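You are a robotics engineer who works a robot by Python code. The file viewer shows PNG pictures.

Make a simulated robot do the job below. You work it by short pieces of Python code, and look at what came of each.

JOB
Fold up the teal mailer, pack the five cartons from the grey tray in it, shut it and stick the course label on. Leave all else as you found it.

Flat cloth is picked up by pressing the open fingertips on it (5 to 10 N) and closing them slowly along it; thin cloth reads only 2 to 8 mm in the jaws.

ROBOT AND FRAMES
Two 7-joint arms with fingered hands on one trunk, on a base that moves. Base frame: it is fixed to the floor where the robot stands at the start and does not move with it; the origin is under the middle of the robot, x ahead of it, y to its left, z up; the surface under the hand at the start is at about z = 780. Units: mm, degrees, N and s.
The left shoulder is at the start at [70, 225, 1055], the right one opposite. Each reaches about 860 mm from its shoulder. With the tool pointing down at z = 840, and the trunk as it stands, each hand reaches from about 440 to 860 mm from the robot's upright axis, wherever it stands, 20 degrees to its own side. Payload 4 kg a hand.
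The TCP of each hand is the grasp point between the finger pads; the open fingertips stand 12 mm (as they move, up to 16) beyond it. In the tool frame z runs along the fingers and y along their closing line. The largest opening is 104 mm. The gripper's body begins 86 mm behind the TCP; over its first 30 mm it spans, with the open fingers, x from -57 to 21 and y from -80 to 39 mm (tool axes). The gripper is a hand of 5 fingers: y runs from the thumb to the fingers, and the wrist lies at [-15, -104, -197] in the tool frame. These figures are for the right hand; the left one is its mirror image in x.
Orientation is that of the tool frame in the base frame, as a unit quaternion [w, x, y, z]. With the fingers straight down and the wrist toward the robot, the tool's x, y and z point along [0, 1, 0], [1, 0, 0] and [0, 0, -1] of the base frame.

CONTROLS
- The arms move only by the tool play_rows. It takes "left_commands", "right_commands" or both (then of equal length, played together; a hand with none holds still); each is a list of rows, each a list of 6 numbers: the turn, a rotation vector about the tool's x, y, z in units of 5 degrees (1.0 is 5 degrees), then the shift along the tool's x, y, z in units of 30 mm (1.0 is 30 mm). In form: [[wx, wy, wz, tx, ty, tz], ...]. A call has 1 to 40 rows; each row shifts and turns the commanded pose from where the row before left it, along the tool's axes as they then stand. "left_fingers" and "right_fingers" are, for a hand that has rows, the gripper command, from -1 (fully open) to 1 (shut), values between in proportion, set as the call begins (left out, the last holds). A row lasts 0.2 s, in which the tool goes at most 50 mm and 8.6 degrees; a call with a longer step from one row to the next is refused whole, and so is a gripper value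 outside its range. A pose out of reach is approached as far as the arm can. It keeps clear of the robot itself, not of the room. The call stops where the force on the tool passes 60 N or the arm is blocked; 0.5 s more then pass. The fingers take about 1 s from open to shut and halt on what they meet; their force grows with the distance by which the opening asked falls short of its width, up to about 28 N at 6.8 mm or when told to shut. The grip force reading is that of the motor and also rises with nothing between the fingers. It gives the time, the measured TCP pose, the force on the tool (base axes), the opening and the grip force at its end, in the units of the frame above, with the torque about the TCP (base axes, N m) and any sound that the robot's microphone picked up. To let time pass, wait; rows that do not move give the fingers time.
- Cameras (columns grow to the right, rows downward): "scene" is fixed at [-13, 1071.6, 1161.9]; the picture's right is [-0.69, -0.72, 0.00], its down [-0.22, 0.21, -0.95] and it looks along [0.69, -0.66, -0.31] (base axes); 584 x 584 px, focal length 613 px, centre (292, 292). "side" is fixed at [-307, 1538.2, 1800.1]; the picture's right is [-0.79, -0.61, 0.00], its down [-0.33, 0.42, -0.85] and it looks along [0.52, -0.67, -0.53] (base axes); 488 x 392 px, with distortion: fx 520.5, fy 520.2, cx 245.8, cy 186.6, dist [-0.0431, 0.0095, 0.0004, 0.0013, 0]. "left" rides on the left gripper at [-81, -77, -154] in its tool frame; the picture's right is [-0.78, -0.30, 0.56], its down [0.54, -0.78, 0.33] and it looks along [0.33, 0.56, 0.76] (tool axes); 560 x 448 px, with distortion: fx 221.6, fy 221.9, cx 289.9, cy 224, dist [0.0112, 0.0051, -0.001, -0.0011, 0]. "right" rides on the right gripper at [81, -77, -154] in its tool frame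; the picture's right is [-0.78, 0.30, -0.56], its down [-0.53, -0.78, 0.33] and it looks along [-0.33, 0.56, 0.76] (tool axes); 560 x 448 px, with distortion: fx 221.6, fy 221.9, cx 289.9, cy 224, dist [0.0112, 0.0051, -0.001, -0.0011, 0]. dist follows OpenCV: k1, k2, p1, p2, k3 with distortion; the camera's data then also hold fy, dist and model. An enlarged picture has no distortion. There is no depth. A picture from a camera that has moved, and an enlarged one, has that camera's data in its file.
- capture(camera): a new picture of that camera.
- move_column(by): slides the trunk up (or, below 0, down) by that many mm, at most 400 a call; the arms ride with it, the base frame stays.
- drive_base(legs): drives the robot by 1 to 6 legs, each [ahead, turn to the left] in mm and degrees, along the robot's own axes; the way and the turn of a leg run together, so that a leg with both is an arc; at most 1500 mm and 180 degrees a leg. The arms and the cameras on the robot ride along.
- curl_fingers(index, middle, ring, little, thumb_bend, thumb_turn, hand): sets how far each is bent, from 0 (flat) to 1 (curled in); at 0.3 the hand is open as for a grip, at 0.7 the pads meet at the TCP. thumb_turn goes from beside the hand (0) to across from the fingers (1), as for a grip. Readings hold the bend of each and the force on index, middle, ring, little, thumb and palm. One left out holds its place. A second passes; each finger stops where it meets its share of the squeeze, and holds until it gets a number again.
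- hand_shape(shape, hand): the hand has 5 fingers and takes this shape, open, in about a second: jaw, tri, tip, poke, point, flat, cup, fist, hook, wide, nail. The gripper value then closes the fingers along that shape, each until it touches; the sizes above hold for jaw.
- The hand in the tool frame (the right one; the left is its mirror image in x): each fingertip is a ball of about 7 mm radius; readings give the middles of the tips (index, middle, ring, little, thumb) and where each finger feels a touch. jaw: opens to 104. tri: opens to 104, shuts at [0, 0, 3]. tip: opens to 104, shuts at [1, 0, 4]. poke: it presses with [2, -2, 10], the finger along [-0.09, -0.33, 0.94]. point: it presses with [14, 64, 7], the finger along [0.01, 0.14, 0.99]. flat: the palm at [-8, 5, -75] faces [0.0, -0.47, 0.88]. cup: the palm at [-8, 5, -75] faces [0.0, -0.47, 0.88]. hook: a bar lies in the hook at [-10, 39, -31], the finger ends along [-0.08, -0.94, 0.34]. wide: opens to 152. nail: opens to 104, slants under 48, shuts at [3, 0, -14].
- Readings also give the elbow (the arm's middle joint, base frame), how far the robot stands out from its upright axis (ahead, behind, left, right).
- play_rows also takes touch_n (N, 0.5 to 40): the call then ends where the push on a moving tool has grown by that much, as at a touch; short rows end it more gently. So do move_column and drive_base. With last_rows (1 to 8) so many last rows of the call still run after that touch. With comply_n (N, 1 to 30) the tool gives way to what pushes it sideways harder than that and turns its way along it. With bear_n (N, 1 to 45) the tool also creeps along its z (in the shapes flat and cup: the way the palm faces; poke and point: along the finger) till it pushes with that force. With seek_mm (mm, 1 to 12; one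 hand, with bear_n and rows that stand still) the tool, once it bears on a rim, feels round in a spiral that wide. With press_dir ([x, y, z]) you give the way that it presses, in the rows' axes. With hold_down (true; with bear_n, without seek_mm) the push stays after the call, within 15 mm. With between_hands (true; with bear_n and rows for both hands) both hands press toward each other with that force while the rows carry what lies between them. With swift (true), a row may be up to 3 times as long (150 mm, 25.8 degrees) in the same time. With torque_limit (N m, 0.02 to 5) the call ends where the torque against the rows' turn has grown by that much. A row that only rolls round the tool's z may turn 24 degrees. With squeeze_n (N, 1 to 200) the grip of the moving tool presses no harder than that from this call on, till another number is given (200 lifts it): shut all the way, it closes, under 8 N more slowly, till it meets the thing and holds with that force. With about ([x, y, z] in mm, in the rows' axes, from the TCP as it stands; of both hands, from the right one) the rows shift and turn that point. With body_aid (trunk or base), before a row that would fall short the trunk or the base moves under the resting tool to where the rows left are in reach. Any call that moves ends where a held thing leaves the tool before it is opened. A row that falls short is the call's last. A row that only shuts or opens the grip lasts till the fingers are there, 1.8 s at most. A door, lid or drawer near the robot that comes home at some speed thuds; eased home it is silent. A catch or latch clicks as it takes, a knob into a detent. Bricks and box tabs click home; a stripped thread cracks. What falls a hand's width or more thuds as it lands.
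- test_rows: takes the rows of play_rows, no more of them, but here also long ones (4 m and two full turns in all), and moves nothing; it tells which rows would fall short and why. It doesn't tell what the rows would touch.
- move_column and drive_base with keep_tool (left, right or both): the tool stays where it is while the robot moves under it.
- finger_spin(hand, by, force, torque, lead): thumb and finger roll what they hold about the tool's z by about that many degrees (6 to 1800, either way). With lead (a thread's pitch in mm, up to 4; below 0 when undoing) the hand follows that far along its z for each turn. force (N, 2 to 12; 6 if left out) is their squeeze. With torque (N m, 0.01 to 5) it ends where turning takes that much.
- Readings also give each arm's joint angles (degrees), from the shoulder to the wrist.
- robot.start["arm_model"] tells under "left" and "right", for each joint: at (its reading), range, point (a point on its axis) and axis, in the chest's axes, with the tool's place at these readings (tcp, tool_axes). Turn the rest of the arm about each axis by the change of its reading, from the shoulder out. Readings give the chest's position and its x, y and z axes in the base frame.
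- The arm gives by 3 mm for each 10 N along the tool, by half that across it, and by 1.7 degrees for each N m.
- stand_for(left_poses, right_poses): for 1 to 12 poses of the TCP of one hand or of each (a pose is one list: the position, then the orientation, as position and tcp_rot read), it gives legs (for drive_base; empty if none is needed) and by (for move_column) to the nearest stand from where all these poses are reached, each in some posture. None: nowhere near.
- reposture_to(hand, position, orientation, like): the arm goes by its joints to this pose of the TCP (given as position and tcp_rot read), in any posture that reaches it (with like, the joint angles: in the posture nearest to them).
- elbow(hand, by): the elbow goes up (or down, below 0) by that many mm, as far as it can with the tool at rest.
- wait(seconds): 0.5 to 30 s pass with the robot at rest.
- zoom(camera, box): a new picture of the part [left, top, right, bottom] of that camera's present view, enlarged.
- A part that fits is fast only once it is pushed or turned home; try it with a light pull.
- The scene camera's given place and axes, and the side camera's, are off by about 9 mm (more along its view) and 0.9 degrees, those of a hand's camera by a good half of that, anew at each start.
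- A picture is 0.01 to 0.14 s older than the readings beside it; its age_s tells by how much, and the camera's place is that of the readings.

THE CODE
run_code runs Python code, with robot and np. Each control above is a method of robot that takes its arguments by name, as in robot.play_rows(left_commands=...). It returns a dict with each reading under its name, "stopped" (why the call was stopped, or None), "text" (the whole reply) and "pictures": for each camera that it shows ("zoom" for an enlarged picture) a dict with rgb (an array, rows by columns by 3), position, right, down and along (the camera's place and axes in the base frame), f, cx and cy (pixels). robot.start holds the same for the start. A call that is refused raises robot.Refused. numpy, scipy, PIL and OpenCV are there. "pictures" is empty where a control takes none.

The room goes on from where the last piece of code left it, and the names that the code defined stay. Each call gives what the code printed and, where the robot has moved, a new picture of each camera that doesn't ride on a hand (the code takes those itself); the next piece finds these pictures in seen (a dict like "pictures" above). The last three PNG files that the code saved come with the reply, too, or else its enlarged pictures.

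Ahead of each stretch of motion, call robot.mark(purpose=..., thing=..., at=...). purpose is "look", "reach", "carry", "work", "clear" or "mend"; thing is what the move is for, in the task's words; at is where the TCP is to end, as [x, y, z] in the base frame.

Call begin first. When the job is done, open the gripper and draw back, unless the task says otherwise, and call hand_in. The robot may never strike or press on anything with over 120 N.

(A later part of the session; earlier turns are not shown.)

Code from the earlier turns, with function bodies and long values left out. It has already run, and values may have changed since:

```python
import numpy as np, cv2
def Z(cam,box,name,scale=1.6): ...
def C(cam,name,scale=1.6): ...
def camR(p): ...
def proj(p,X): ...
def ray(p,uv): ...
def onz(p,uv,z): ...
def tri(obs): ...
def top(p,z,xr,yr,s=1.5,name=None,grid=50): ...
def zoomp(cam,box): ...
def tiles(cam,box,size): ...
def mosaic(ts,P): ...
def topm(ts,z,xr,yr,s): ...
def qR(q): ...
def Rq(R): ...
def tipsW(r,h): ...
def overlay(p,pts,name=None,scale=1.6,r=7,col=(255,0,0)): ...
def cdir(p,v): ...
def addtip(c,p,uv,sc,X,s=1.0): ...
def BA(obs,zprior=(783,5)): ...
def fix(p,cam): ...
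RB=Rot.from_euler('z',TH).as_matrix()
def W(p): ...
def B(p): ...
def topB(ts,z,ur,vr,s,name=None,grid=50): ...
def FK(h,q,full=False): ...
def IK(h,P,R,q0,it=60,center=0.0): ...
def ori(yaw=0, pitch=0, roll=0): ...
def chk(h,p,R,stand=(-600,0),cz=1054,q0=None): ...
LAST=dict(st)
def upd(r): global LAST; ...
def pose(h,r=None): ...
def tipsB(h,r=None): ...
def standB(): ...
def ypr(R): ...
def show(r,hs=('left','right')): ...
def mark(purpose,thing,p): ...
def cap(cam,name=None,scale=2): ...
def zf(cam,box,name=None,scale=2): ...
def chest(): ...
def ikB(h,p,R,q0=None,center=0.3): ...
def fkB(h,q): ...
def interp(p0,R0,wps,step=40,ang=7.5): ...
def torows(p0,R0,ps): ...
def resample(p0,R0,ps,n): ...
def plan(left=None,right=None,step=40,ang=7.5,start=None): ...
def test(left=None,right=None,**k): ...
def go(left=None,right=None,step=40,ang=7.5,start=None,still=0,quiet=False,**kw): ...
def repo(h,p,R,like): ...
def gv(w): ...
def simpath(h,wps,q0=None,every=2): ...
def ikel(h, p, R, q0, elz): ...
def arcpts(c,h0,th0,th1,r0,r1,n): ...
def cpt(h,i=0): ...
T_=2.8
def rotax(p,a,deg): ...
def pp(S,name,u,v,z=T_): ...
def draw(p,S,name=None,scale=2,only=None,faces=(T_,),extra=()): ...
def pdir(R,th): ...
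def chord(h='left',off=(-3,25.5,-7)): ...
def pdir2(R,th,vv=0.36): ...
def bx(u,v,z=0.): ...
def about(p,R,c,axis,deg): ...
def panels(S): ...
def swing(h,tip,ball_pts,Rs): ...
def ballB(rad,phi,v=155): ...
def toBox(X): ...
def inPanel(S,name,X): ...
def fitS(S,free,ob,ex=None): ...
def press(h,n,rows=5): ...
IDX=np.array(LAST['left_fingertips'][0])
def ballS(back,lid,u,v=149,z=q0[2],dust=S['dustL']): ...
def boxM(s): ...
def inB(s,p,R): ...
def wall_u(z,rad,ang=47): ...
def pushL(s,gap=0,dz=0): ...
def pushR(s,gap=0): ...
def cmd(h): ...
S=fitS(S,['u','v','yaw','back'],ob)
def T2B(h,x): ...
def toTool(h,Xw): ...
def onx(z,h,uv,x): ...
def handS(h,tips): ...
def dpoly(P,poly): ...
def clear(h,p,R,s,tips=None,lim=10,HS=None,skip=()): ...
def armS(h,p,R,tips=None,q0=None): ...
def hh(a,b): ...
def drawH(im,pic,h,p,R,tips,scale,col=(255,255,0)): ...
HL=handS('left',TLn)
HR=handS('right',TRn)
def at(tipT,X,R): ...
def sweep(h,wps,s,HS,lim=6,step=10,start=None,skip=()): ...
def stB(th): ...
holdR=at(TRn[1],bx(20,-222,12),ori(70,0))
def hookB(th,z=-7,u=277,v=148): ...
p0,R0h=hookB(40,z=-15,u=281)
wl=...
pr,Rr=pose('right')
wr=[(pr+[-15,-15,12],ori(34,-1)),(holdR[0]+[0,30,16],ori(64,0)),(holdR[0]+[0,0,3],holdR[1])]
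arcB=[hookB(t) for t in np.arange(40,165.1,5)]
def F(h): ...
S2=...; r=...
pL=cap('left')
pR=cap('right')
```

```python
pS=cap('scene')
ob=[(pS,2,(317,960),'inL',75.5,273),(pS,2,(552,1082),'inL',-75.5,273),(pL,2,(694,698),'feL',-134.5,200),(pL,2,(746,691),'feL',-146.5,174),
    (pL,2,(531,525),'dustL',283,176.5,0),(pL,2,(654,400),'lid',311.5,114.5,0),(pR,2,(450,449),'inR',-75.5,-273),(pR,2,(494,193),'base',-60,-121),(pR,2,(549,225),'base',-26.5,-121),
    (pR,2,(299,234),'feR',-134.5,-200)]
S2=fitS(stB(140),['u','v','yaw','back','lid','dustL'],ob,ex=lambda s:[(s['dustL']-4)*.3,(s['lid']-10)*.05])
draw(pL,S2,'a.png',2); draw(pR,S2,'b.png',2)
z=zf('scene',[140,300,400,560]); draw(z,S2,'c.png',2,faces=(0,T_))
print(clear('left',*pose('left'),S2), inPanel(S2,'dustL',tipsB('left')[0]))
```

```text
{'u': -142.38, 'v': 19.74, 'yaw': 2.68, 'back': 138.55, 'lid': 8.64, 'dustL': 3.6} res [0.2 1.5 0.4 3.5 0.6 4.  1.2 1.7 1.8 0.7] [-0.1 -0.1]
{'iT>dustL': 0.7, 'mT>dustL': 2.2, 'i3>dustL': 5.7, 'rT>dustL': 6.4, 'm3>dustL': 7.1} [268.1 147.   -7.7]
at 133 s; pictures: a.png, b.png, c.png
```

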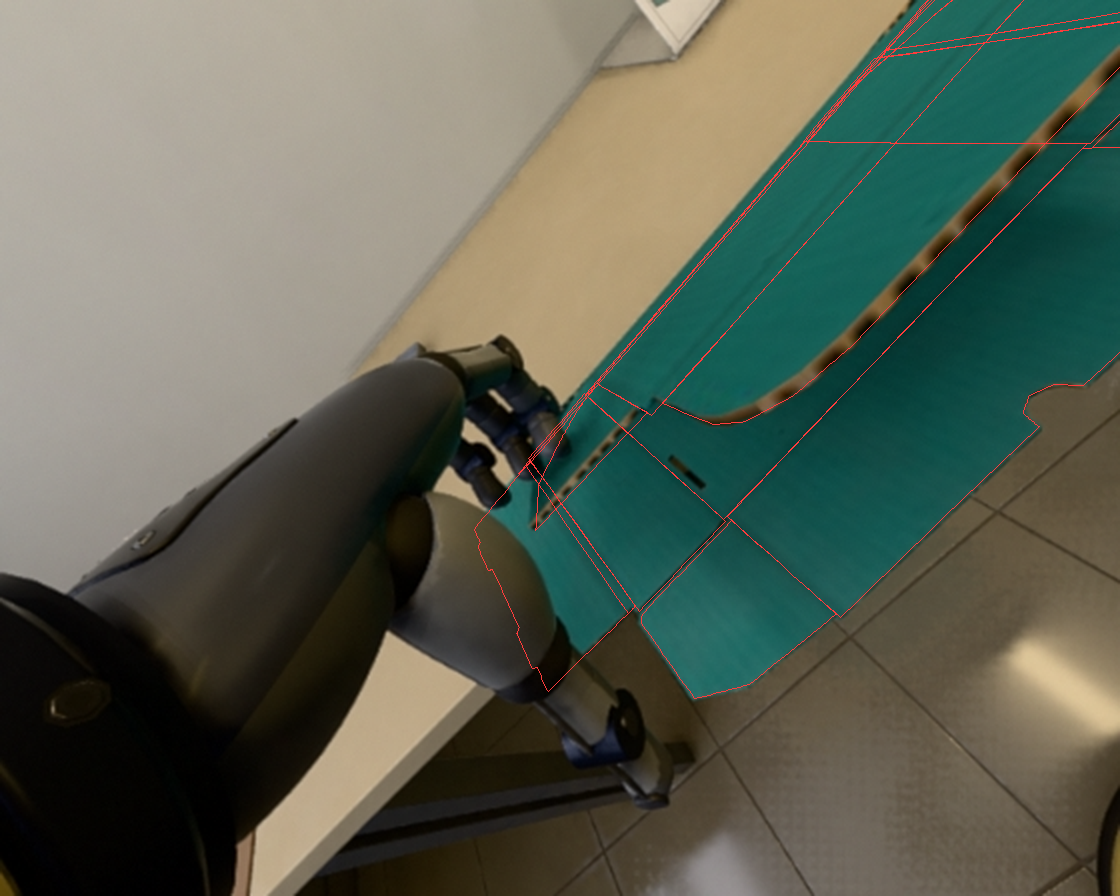

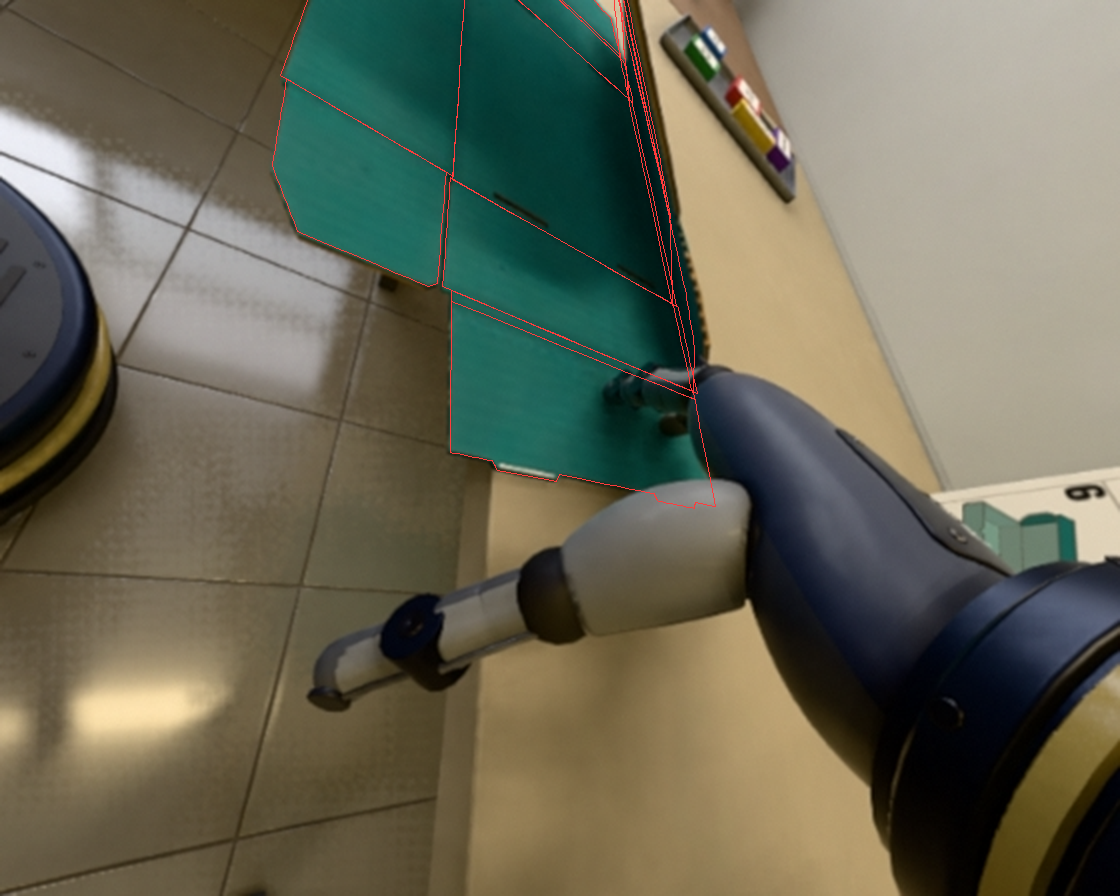

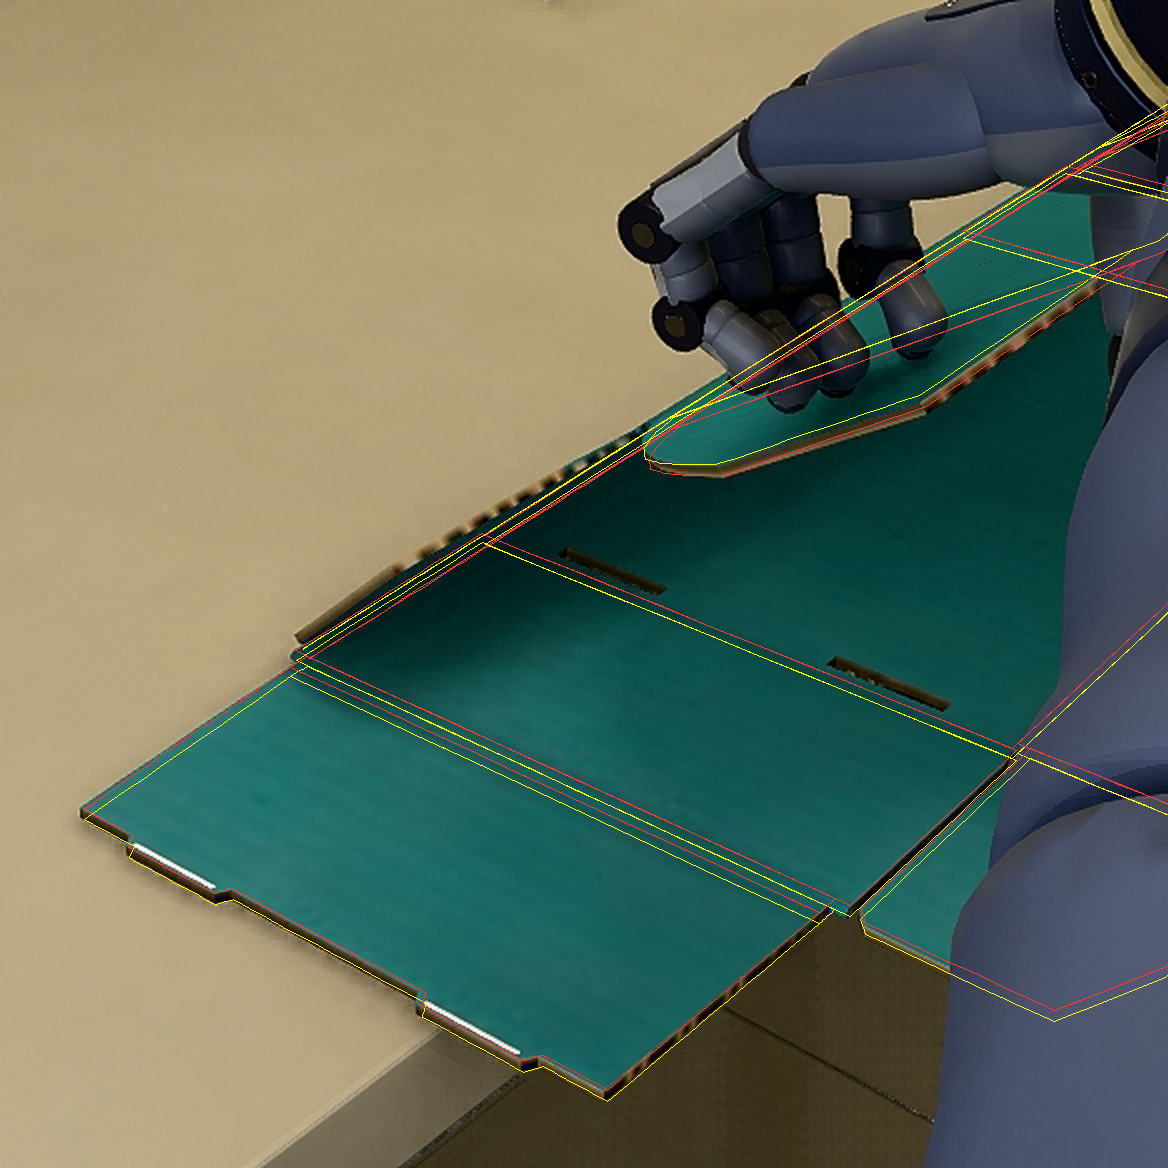

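```python
zz=zf('scene',[190,360,330,500],'a.png',2); draw(zz,S2,'b.png',2,faces=(0,T_))
zs=zf('side',[170,190,320,340]); draw(zs,S2,'c.png',3,faces=(0,))
```

```text
at 133 s; pictures: a.png, b.png, c.png
```

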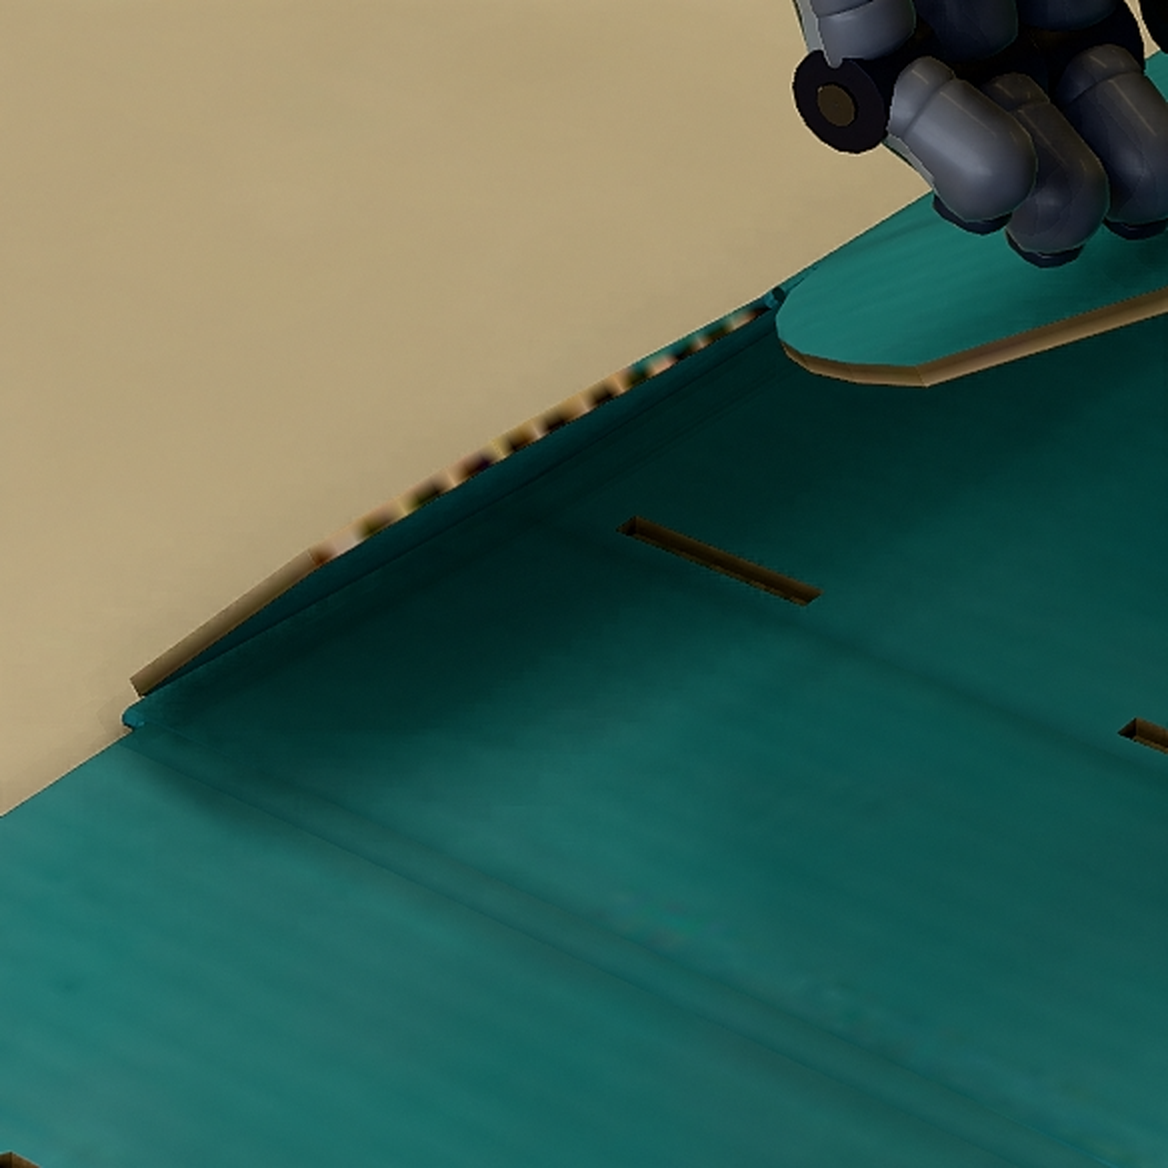

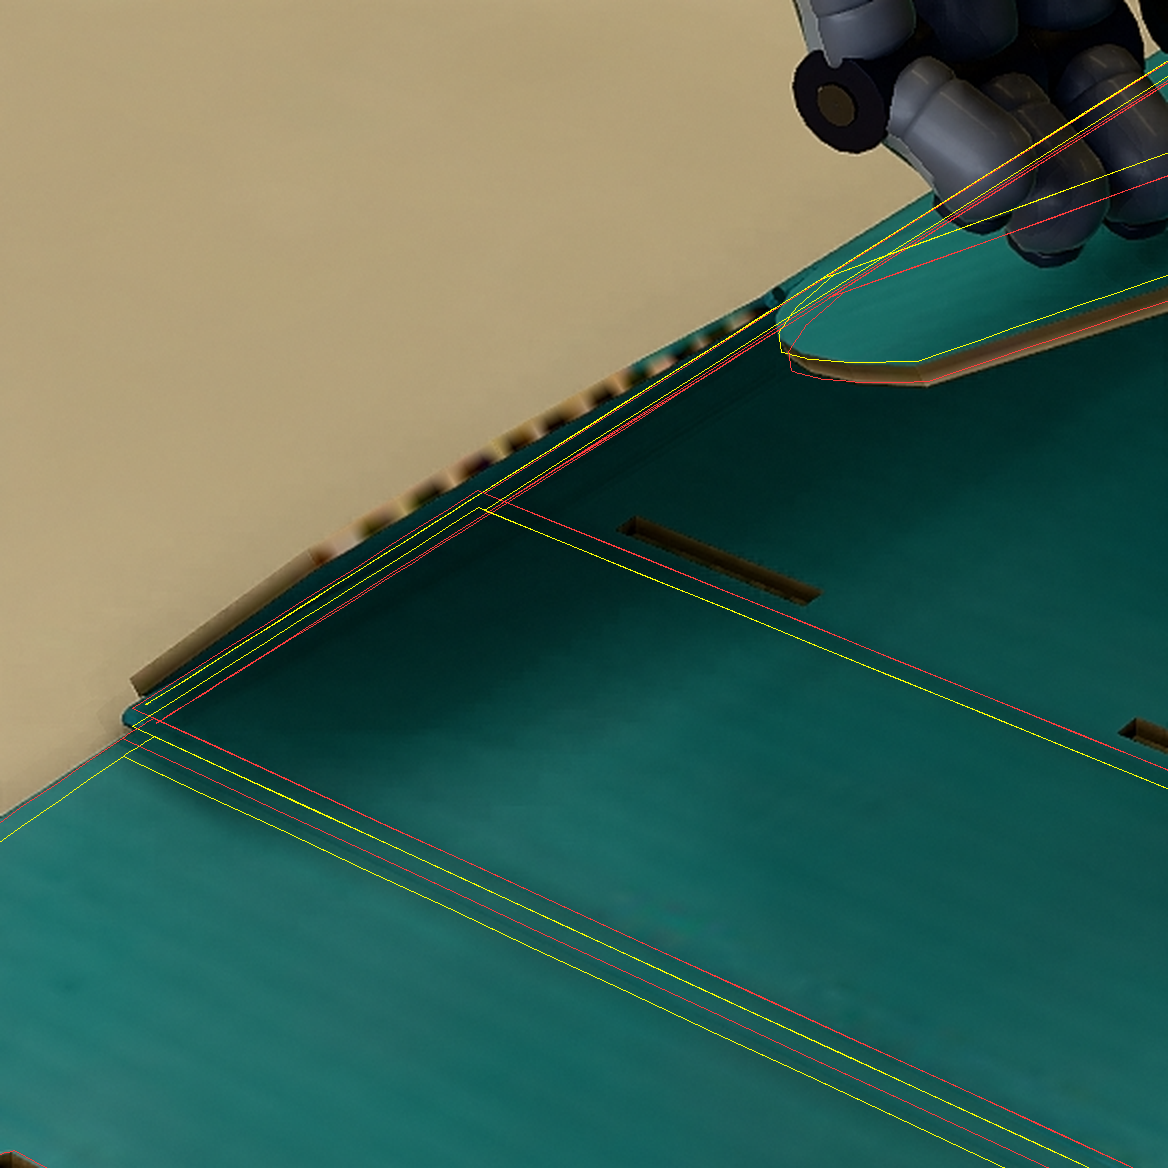

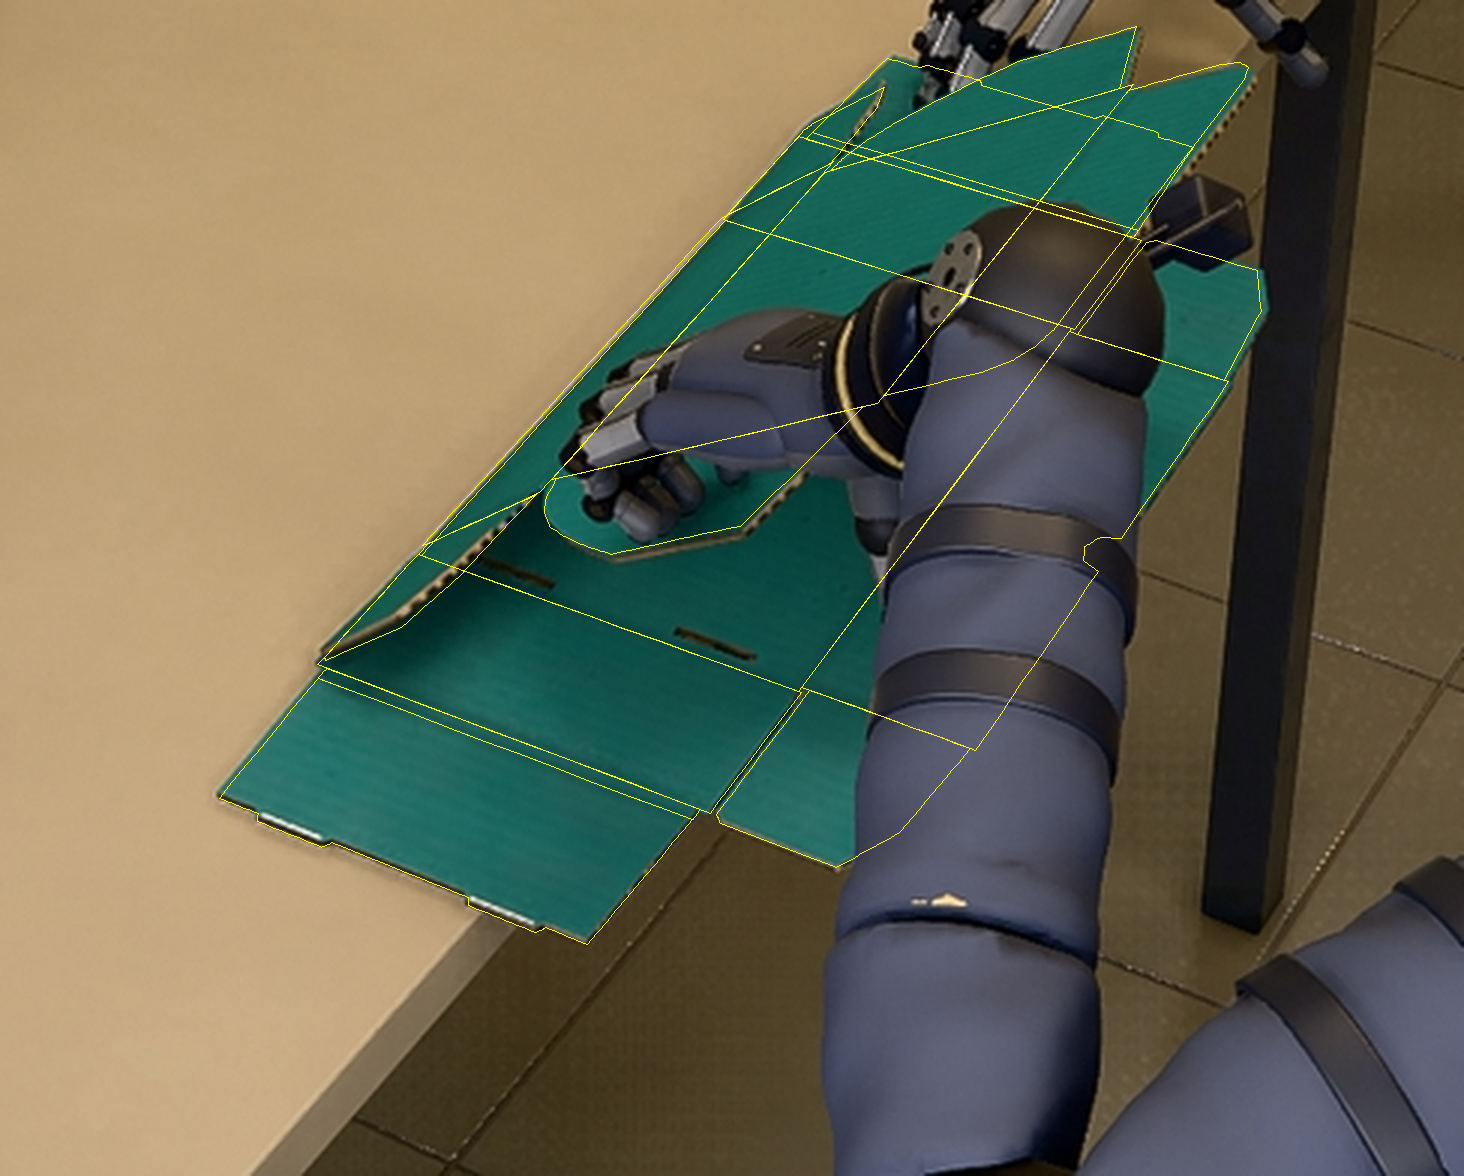

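```python
ob2=[(z,2,(80,809),'inL',75.5,273),(z,2,(607,1092),'inL',-75.5,273),(pL,2,(694,698),'feL',-134.5,200),(pL,2,(746,691),'feL',-146.5,174),
 (pR,2,(450,449),'inR',-75.5,-273),(pR,2,(494,193),'base',-60,-121),(pR,2,(549,225),'base',-26.5,-121),(pR,2,(299,234),'feR',-134.5,-200),
 (zz,2,(310,548),'beL',134.2,200,0),(zz,2,(131,682),'beL',86,200,0),(zs,3,(398,610),'beL',134.2,200,0),(zs,3,(320,650),'beL',86,200,0),
 (zz,2,(918,366),'dustL',222,176.5,0),(z,2,(922,403),'dustL',283,176.5,0),(zs,3,(612,555),'dustL',222,176.5,0),(zs,3,(743,528),'dustL',283,176.5,0),(pL,2,(531,525),'dustL',283,176.5,0),
 (zs,3,(1138,28),'dustR',283,-176.5,0),(zs,3,(1132,87),'lid',311.5,-114.5,0),(zs,3,(884,84),'beR',134.2,-200,0)]
for hz in(1.4,2.8):
    HZ=hz
    S3=fitS({**S2,'beL':0,'tuck':0},['u','v','yaw','back','lid','dustL','beL'],ob2)
HZ=1.4
```

```text
{'u': -142.74, 'v': 19.83, 'yaw': 2.63, 'back': 137.0, 'lid': 11.04, 'dustL': 4.46, 'beL': -3.1} res [0.9 0.3 0.7 3.2 1.  1.7 2.  1.2 0.2 1.2 2.6 2.  0.3 0.6 0.3 0.6 1.3 0.7 0.8 0.6] []
{'u': -142.56, 'v': 20.19, 'yaw': 2.63, 'back': 138.21, 'lid': 10.18, 'dustL': 4.82, 'beL': -1.69} res [0.5 0.3 0.7 2.9 0.6 1.5 1.8 1.2 0.7 1.5 2.5 1.9 0.7 0.6 0.3 0.5 1.8 0.6 1.3 1. ] []
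at 133 s; pictures: none, as the robot has not moved
```

```python
S.update(u=-142.7,v=19.9,yaw=2.63)
def st2(th,lid=10.5): return {**S,'back':th,'lid':lid,'dustL':4.5}
Rh=ori(-16,6)
w=[]
for th,u in((143,262),(149,256),(155,250),(160,246),(165,243)):
    zc_=np.interp(th,[137,165],[-7.7,-10.5])
    p,R=at(IDX,pp(st2(th),'dustL',u,146,zc_),Rh); w.append((p,R)); print(th,p.round(1),clear('left',p,R,st2(th),HS=HL,lim=5))
test(left=w)
mark('work','teal mailer',w[-1][0])
r=go(left=w,step=12,still=3)
S2=st2(165); pL=cap('left'); draw(pL,S2,'a.png',2)
z=zf('scene',[140,320,400,580]); draw(z,S2,'b.png',2,faces=(0,))
zs=zf('side',[170,190,320,340]); draw(zs,S2,'c.png',2.4,faces=(0,))
```

```text
143 [-248.   179.8   79.8] {'iT>dustL': 1.2, 'mT>dustL': 2.3}
149 [-251.6  179.7   61.8] {'mT>dustL': 1.7, 'iT>dustL': 1.8}
155 [-253.2  179.7   44.2] {'mT>dustL': 1.2, 'iT>dustL': 2.4, 'm3>dustL': 4.5}
160 [-254.   179.7   30.2] {'mT>dustL': 0.8, 'iT>dustL': 2.9, 'm3>dustL': 3.6}
165 [-254.6  179.7   16.5] {'mT>dustL': 0.4, 'm3>dustL': 2.7, 'iT>dustL': 3.4}
rows 5 every row is in reach
left fingertips at the last pose, as now bent (base frame): [[350.0, 651.0, 817.0], [357.0, 669.0, 812.0], [353.0, 687.0, 815.0], [344.0, 708.0, 830.0], [243.0, 679.0, 796.0]]
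t 136.3 stopped: None | stand [-722.4    4.5    0.7] cz 1055.4
  left p [-253.1  181.2   17.4] ypr [-16.2   6.3  -0.1] F [ 0.9 -0.4  2.6] w 96.7 ff [0.1, 2.2, 0.0, 0.0, 0.0, 0.0] q [ 44.  56. -54. 132.  37. -74.  50.] el [-509.  497.  142.]
  > left_mean force: [0.83, 0.47, 2.69]
  > left_touch: [-, [5.9, 32.8, -3.6], -, -, -]
  > right_mean force: [-3.23, -6.79, 23.8]
  > right_touch: [-, [-4.8, 88.7, -0.4], [-28.9, 75.0, -1.2], -, -]
  > left joints allow a turn about the tool's z of: [230.0, -50.0]
at 136 s; pictures: scene, side, a.png, b.png, c.png
```

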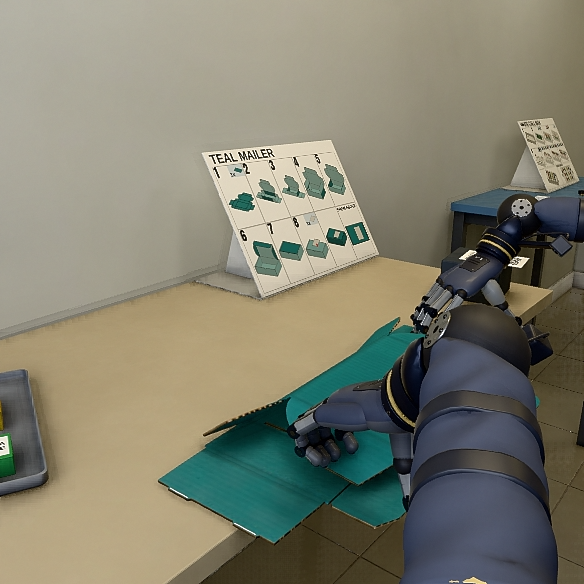

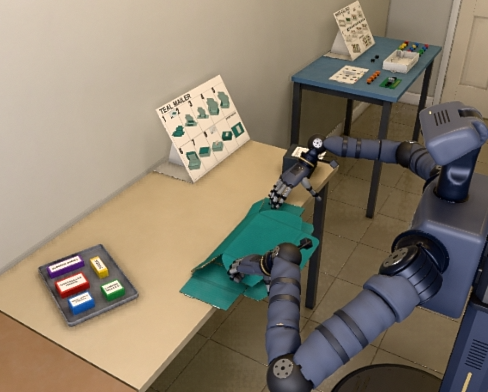

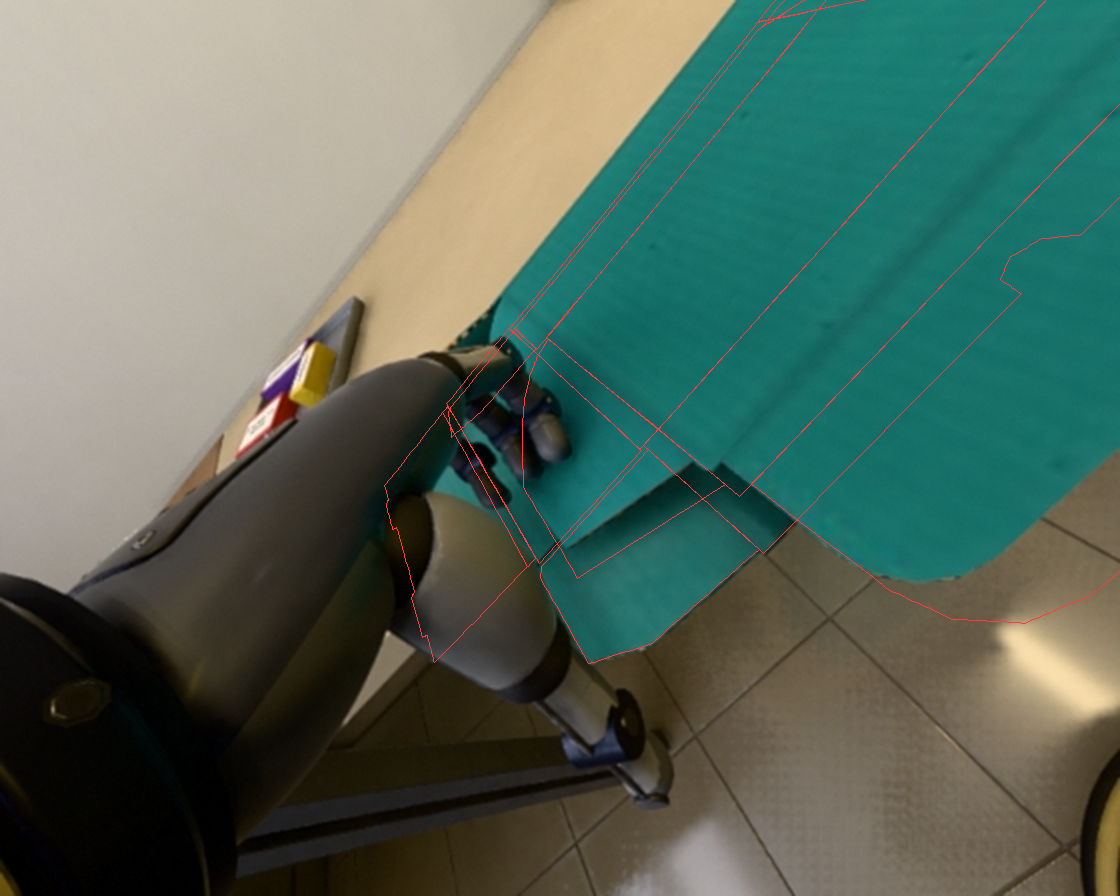

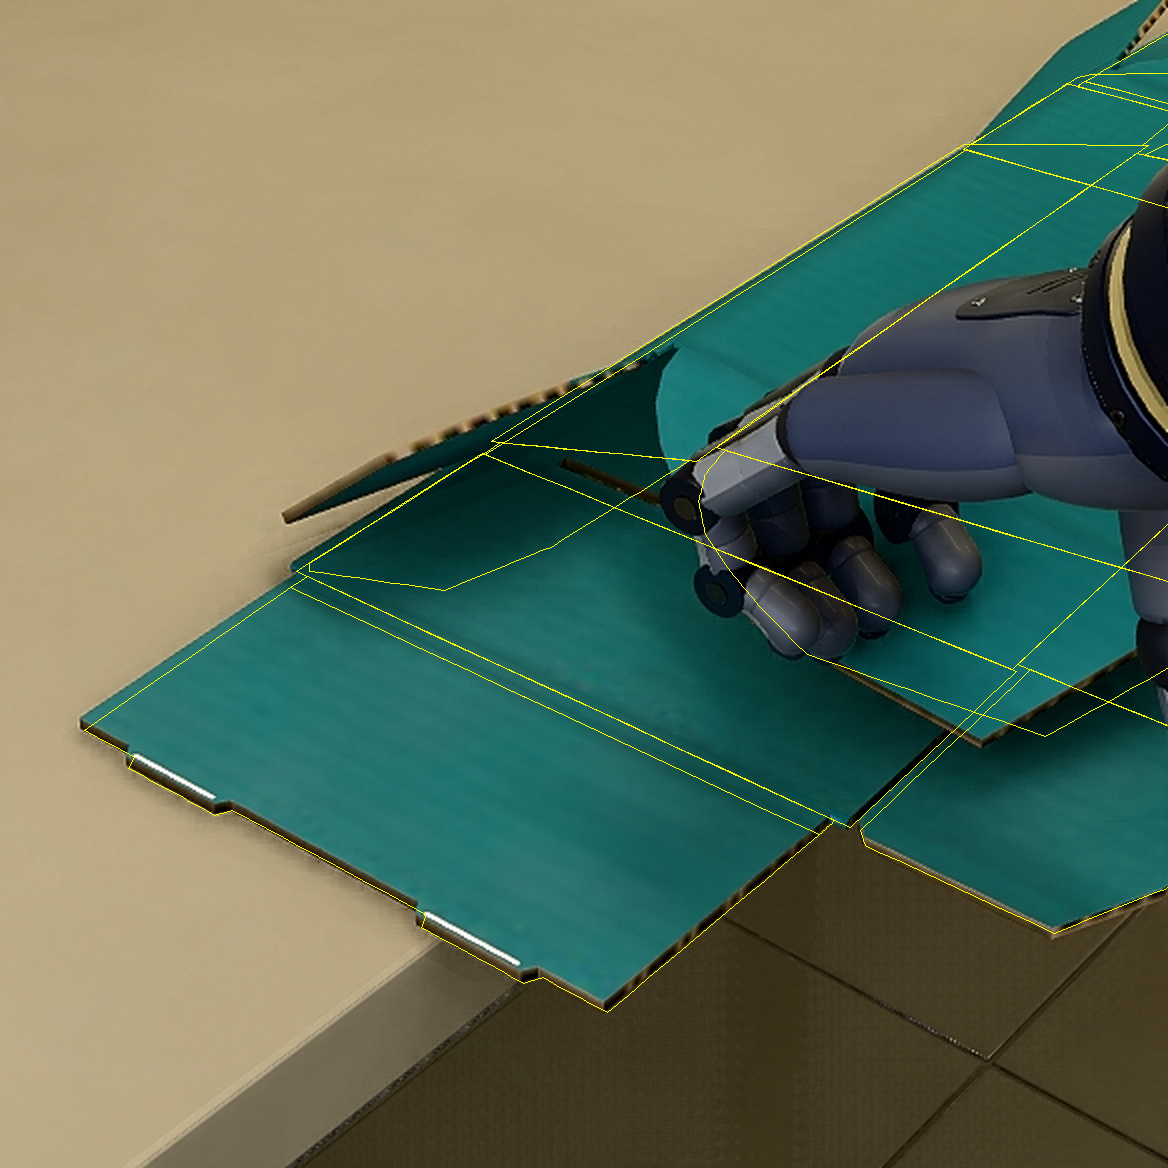

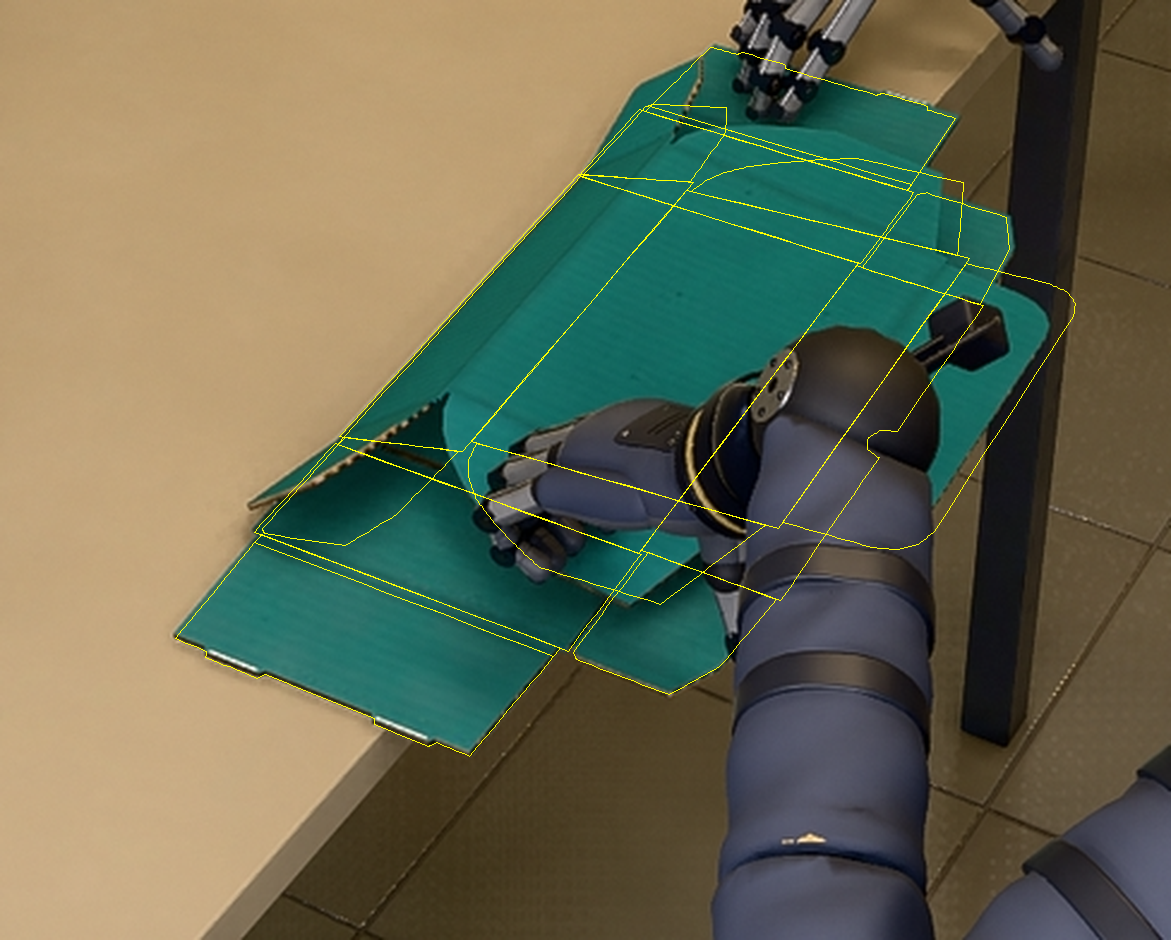

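```python
ob3=[(z,2,(283,512),'beL',86,200,0),(z,2,(380,456),'beL',134.2,200,0),(zs,2.4,(247,503),'beL',86,200,0),(z,2,(980,737),'dustL',283,176.5,0),(pL,2,(565,545),'dustL',283,176.5,0),
 (pL,2,(722,463),'lid',311.5,114.5,0),(zs,2.4,(628,603),'dustL',283,176.5,0),(zs,2.4,(942,176),'dustR',283,-176.5,0),(z,2,(678,345),'lid',152.2,114.5,0),(zs,2.4,(447,394),'lid',152.2,114.5,0),(zs,2.4,(702,60),'beR',134.2,-200,0)]
S3=fitS({**S,'back':140,'lid':45,'beL':-10,'beR':-10,'dustL':8,'tuck':0},['back','lid','dustL','beL','beR'],ob3)
draw(pL,S3,'a.png',2); draw(z,S3,'b.png',2,faces=(0,)); draw(zs,S3,'c.png',2.4,faces=(0,))
print([inPanel(S3,'dustL',x).round(1) for x in tipsB('left')], clear('left',*pose('left'),S3))
```

```text
{'back': 141.32, 'lid': 45.41, 'dustL': 11.0, 'beL': -9.96, 'beR': -6.95} res [1.4 1.5 2.  1.1 2.6 4.8 1.2 1.1 0.7 1.7 0.6] []
[array([254.6, 146.9,  -9.2]), array([244.8, 164.2,  -5.4]), array([244.8, 181.6, -12. ]), array([248.1, 199.9, -32. ]), array([356.5, 194.3,  -7.7])] {'mT>dustL': -1.6, 'm3>dustL': -0.7, 'm2>dustL': 0.2, 'iT>dustL': 2.2, 'i3>dustL': 3.2, 'i2>dustL': 4.3, 'rT>dustL': 6.0, 'r3>dustL': 6.3, 'r2>dustL': 6.9}
at 136 s; pictures: a.png, b.png, c.png
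```

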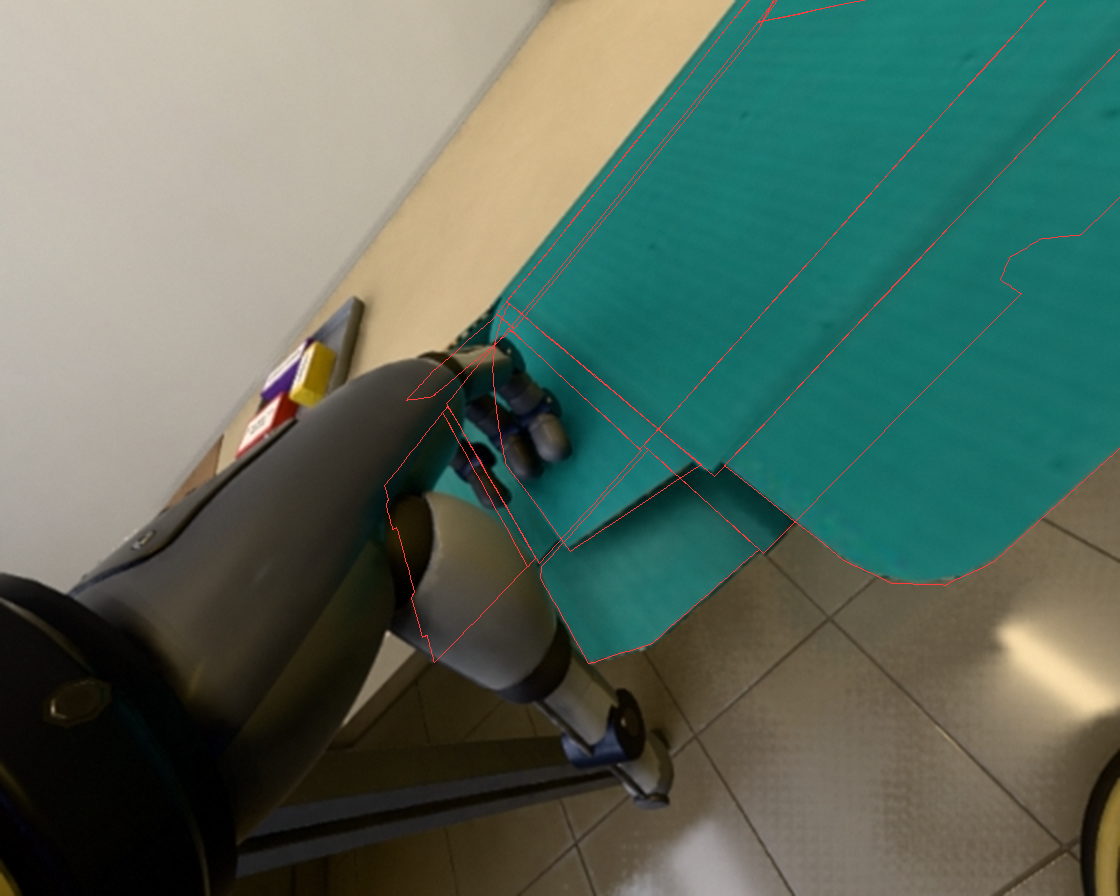

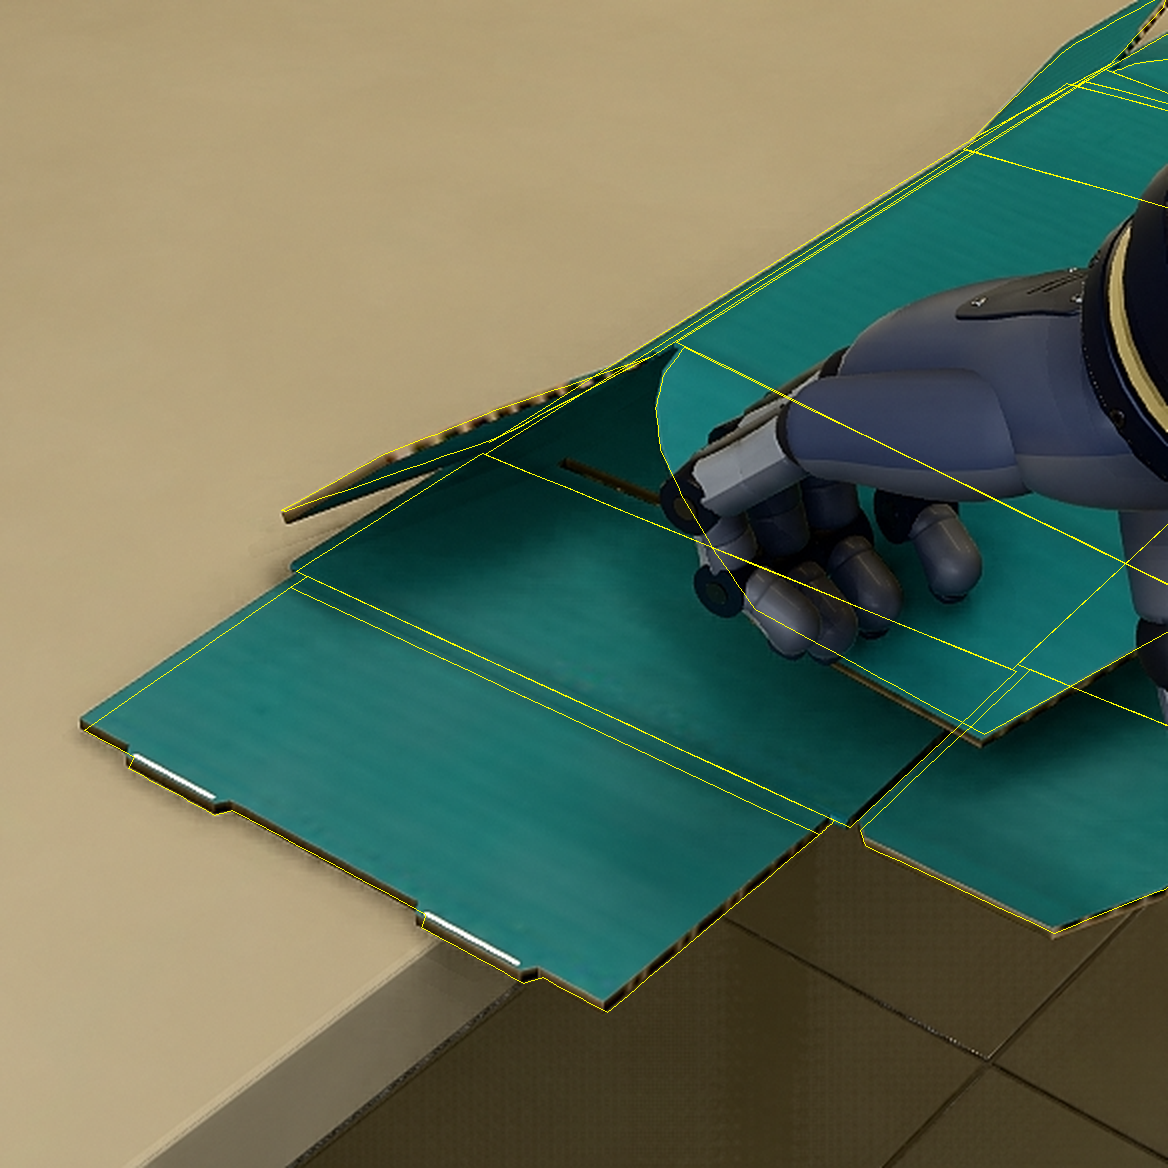

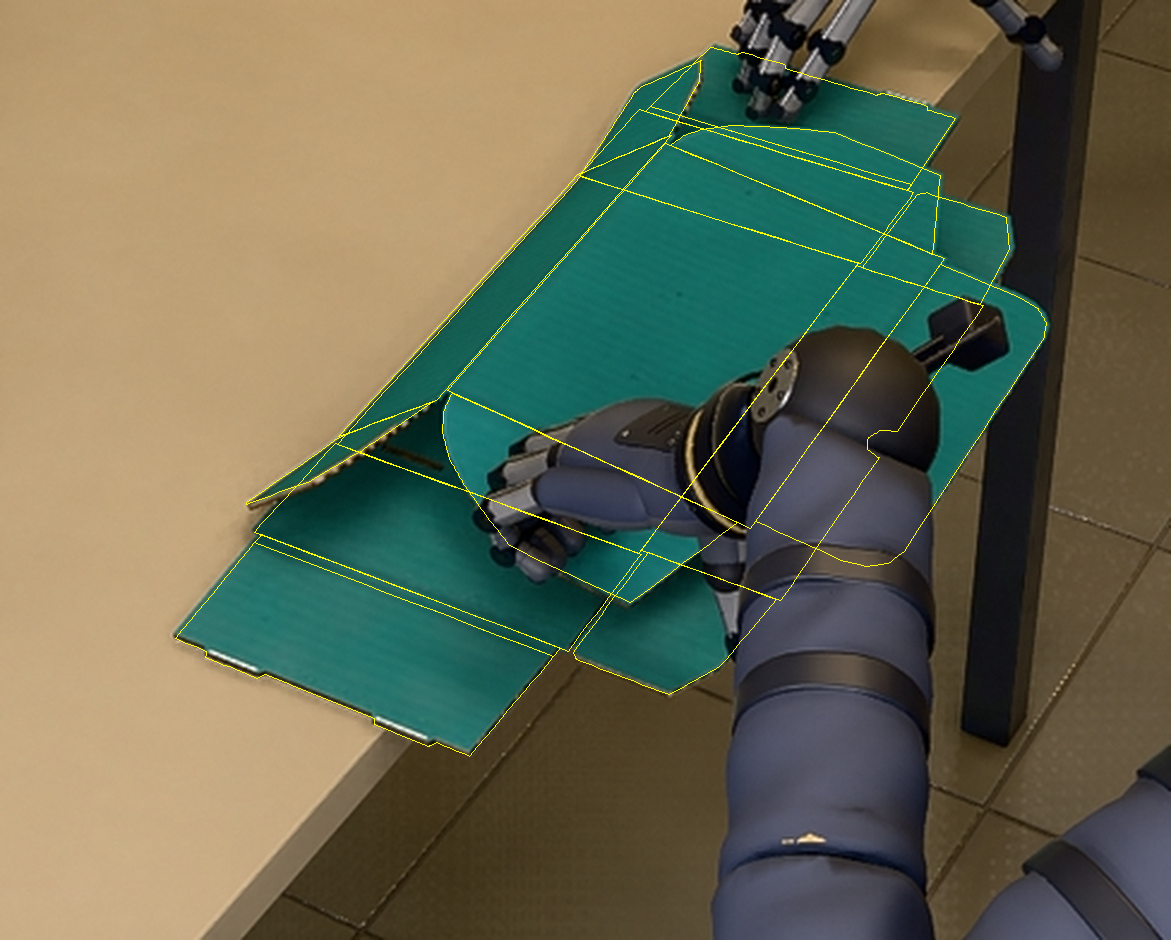

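```python
w=[]
for f in np.linspace(0,1,17)[1:]:
    s={**S,'back':141+(72-141)*f,'lid':45+(16-45)*f,'dustL':11*(1-f)}
    p,R=at(IDX,pp(s,'dustL',np.interp(f,[0,.5,1],[255,268,274]),147,np.interp(f,[0,.4],[-10,-7.7])),ori(-16,np.interp(f,[0,.6],[6,9]))); w.append((p,R)); print(p.round(),clear('left',p,R,s,HS=HL,lim=3),end=' | ')
mark('work','teal mailer',w[-1][0])
r=go(left=w,step=30,still=2)
S2=s; pL=cap('left'); draw(pL,S2,'a.png',2)
pR=cap('right'); draw(pR,S2,'b.png',2)
z=zf('scene',[120,200,460,540]); draw(z,S2,'c.png',2)
```

```text
[-252.  181.   35.] {'mT>dustL': 0.5, 'm3>dustL': 2.2, 'iT>dustL': 2.6} | [-249.  181.   50.] {'mT>dustL': 1.0, 'iT>dustL': 2.2} | [-244.  181.   65.] {'mT>dustL': 1.6, 'iT>dustL': 1.8} | [-237.  182.   80.] {'iT>dustL': 1.5, 'mT>dustL': 2.2} | [-229.  182.   94.] {'iT>dustL': 1.1, 'mT>dustL': 2.8} | [-220.  182.  107.] {'iT>dustL': 0.7} | [-209.  183.  120.] {'iT>dustL': 0.6} | [-196.  183.  132.] {'iT>dustL': 0.6} | [-182.  184.  142.] {'iT>dustL': 0.6} | [-167.  184.  150.] {'iT>dustL': 0.6} | [-150.  185.  158.] {'iT>dustL': 0.6} | [-133.  186.  164.] {'iT>dustL': 0.6} | [-115.  186.  168.] {'iT>dustL': 0.6} | [-97. 187. 170.] {'iT>dustL': 0.6} | [-79. 188. 170.] {'iT>dustL': 0.6} | [-60. 188. 169.] {'iT>dustL': 0.7} | t 140.4 stopped: None | stand [-722.4    4.5    0.7] cz 1054.8
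  left p [-61.7 187.3 167.1] ypr [-15.7   8.8  -0.3] F [ 0.4 -0.1 -0.7] w 96.5 ff [0.0, 0.0, 0.0, 0.0, 0.0, 0.1] q [ 72.  36. -49.  90.  53. -77.  25.] el [-391.  417.  203.]
  > left_mean force: [0.06, -0.08, -0.42]
  > right_mean force: [-2.89, -5.95, 25.08]
  > right_touch: [-, [-3.9, 89.2, -1.1], [-29.7, 73.4, -0.9], -, -]
  > left joints allow a turn about the tool's z of: [100.0, -140.0]
at 140 s; pictures: scene, side, a.png, b.png, c.png
```

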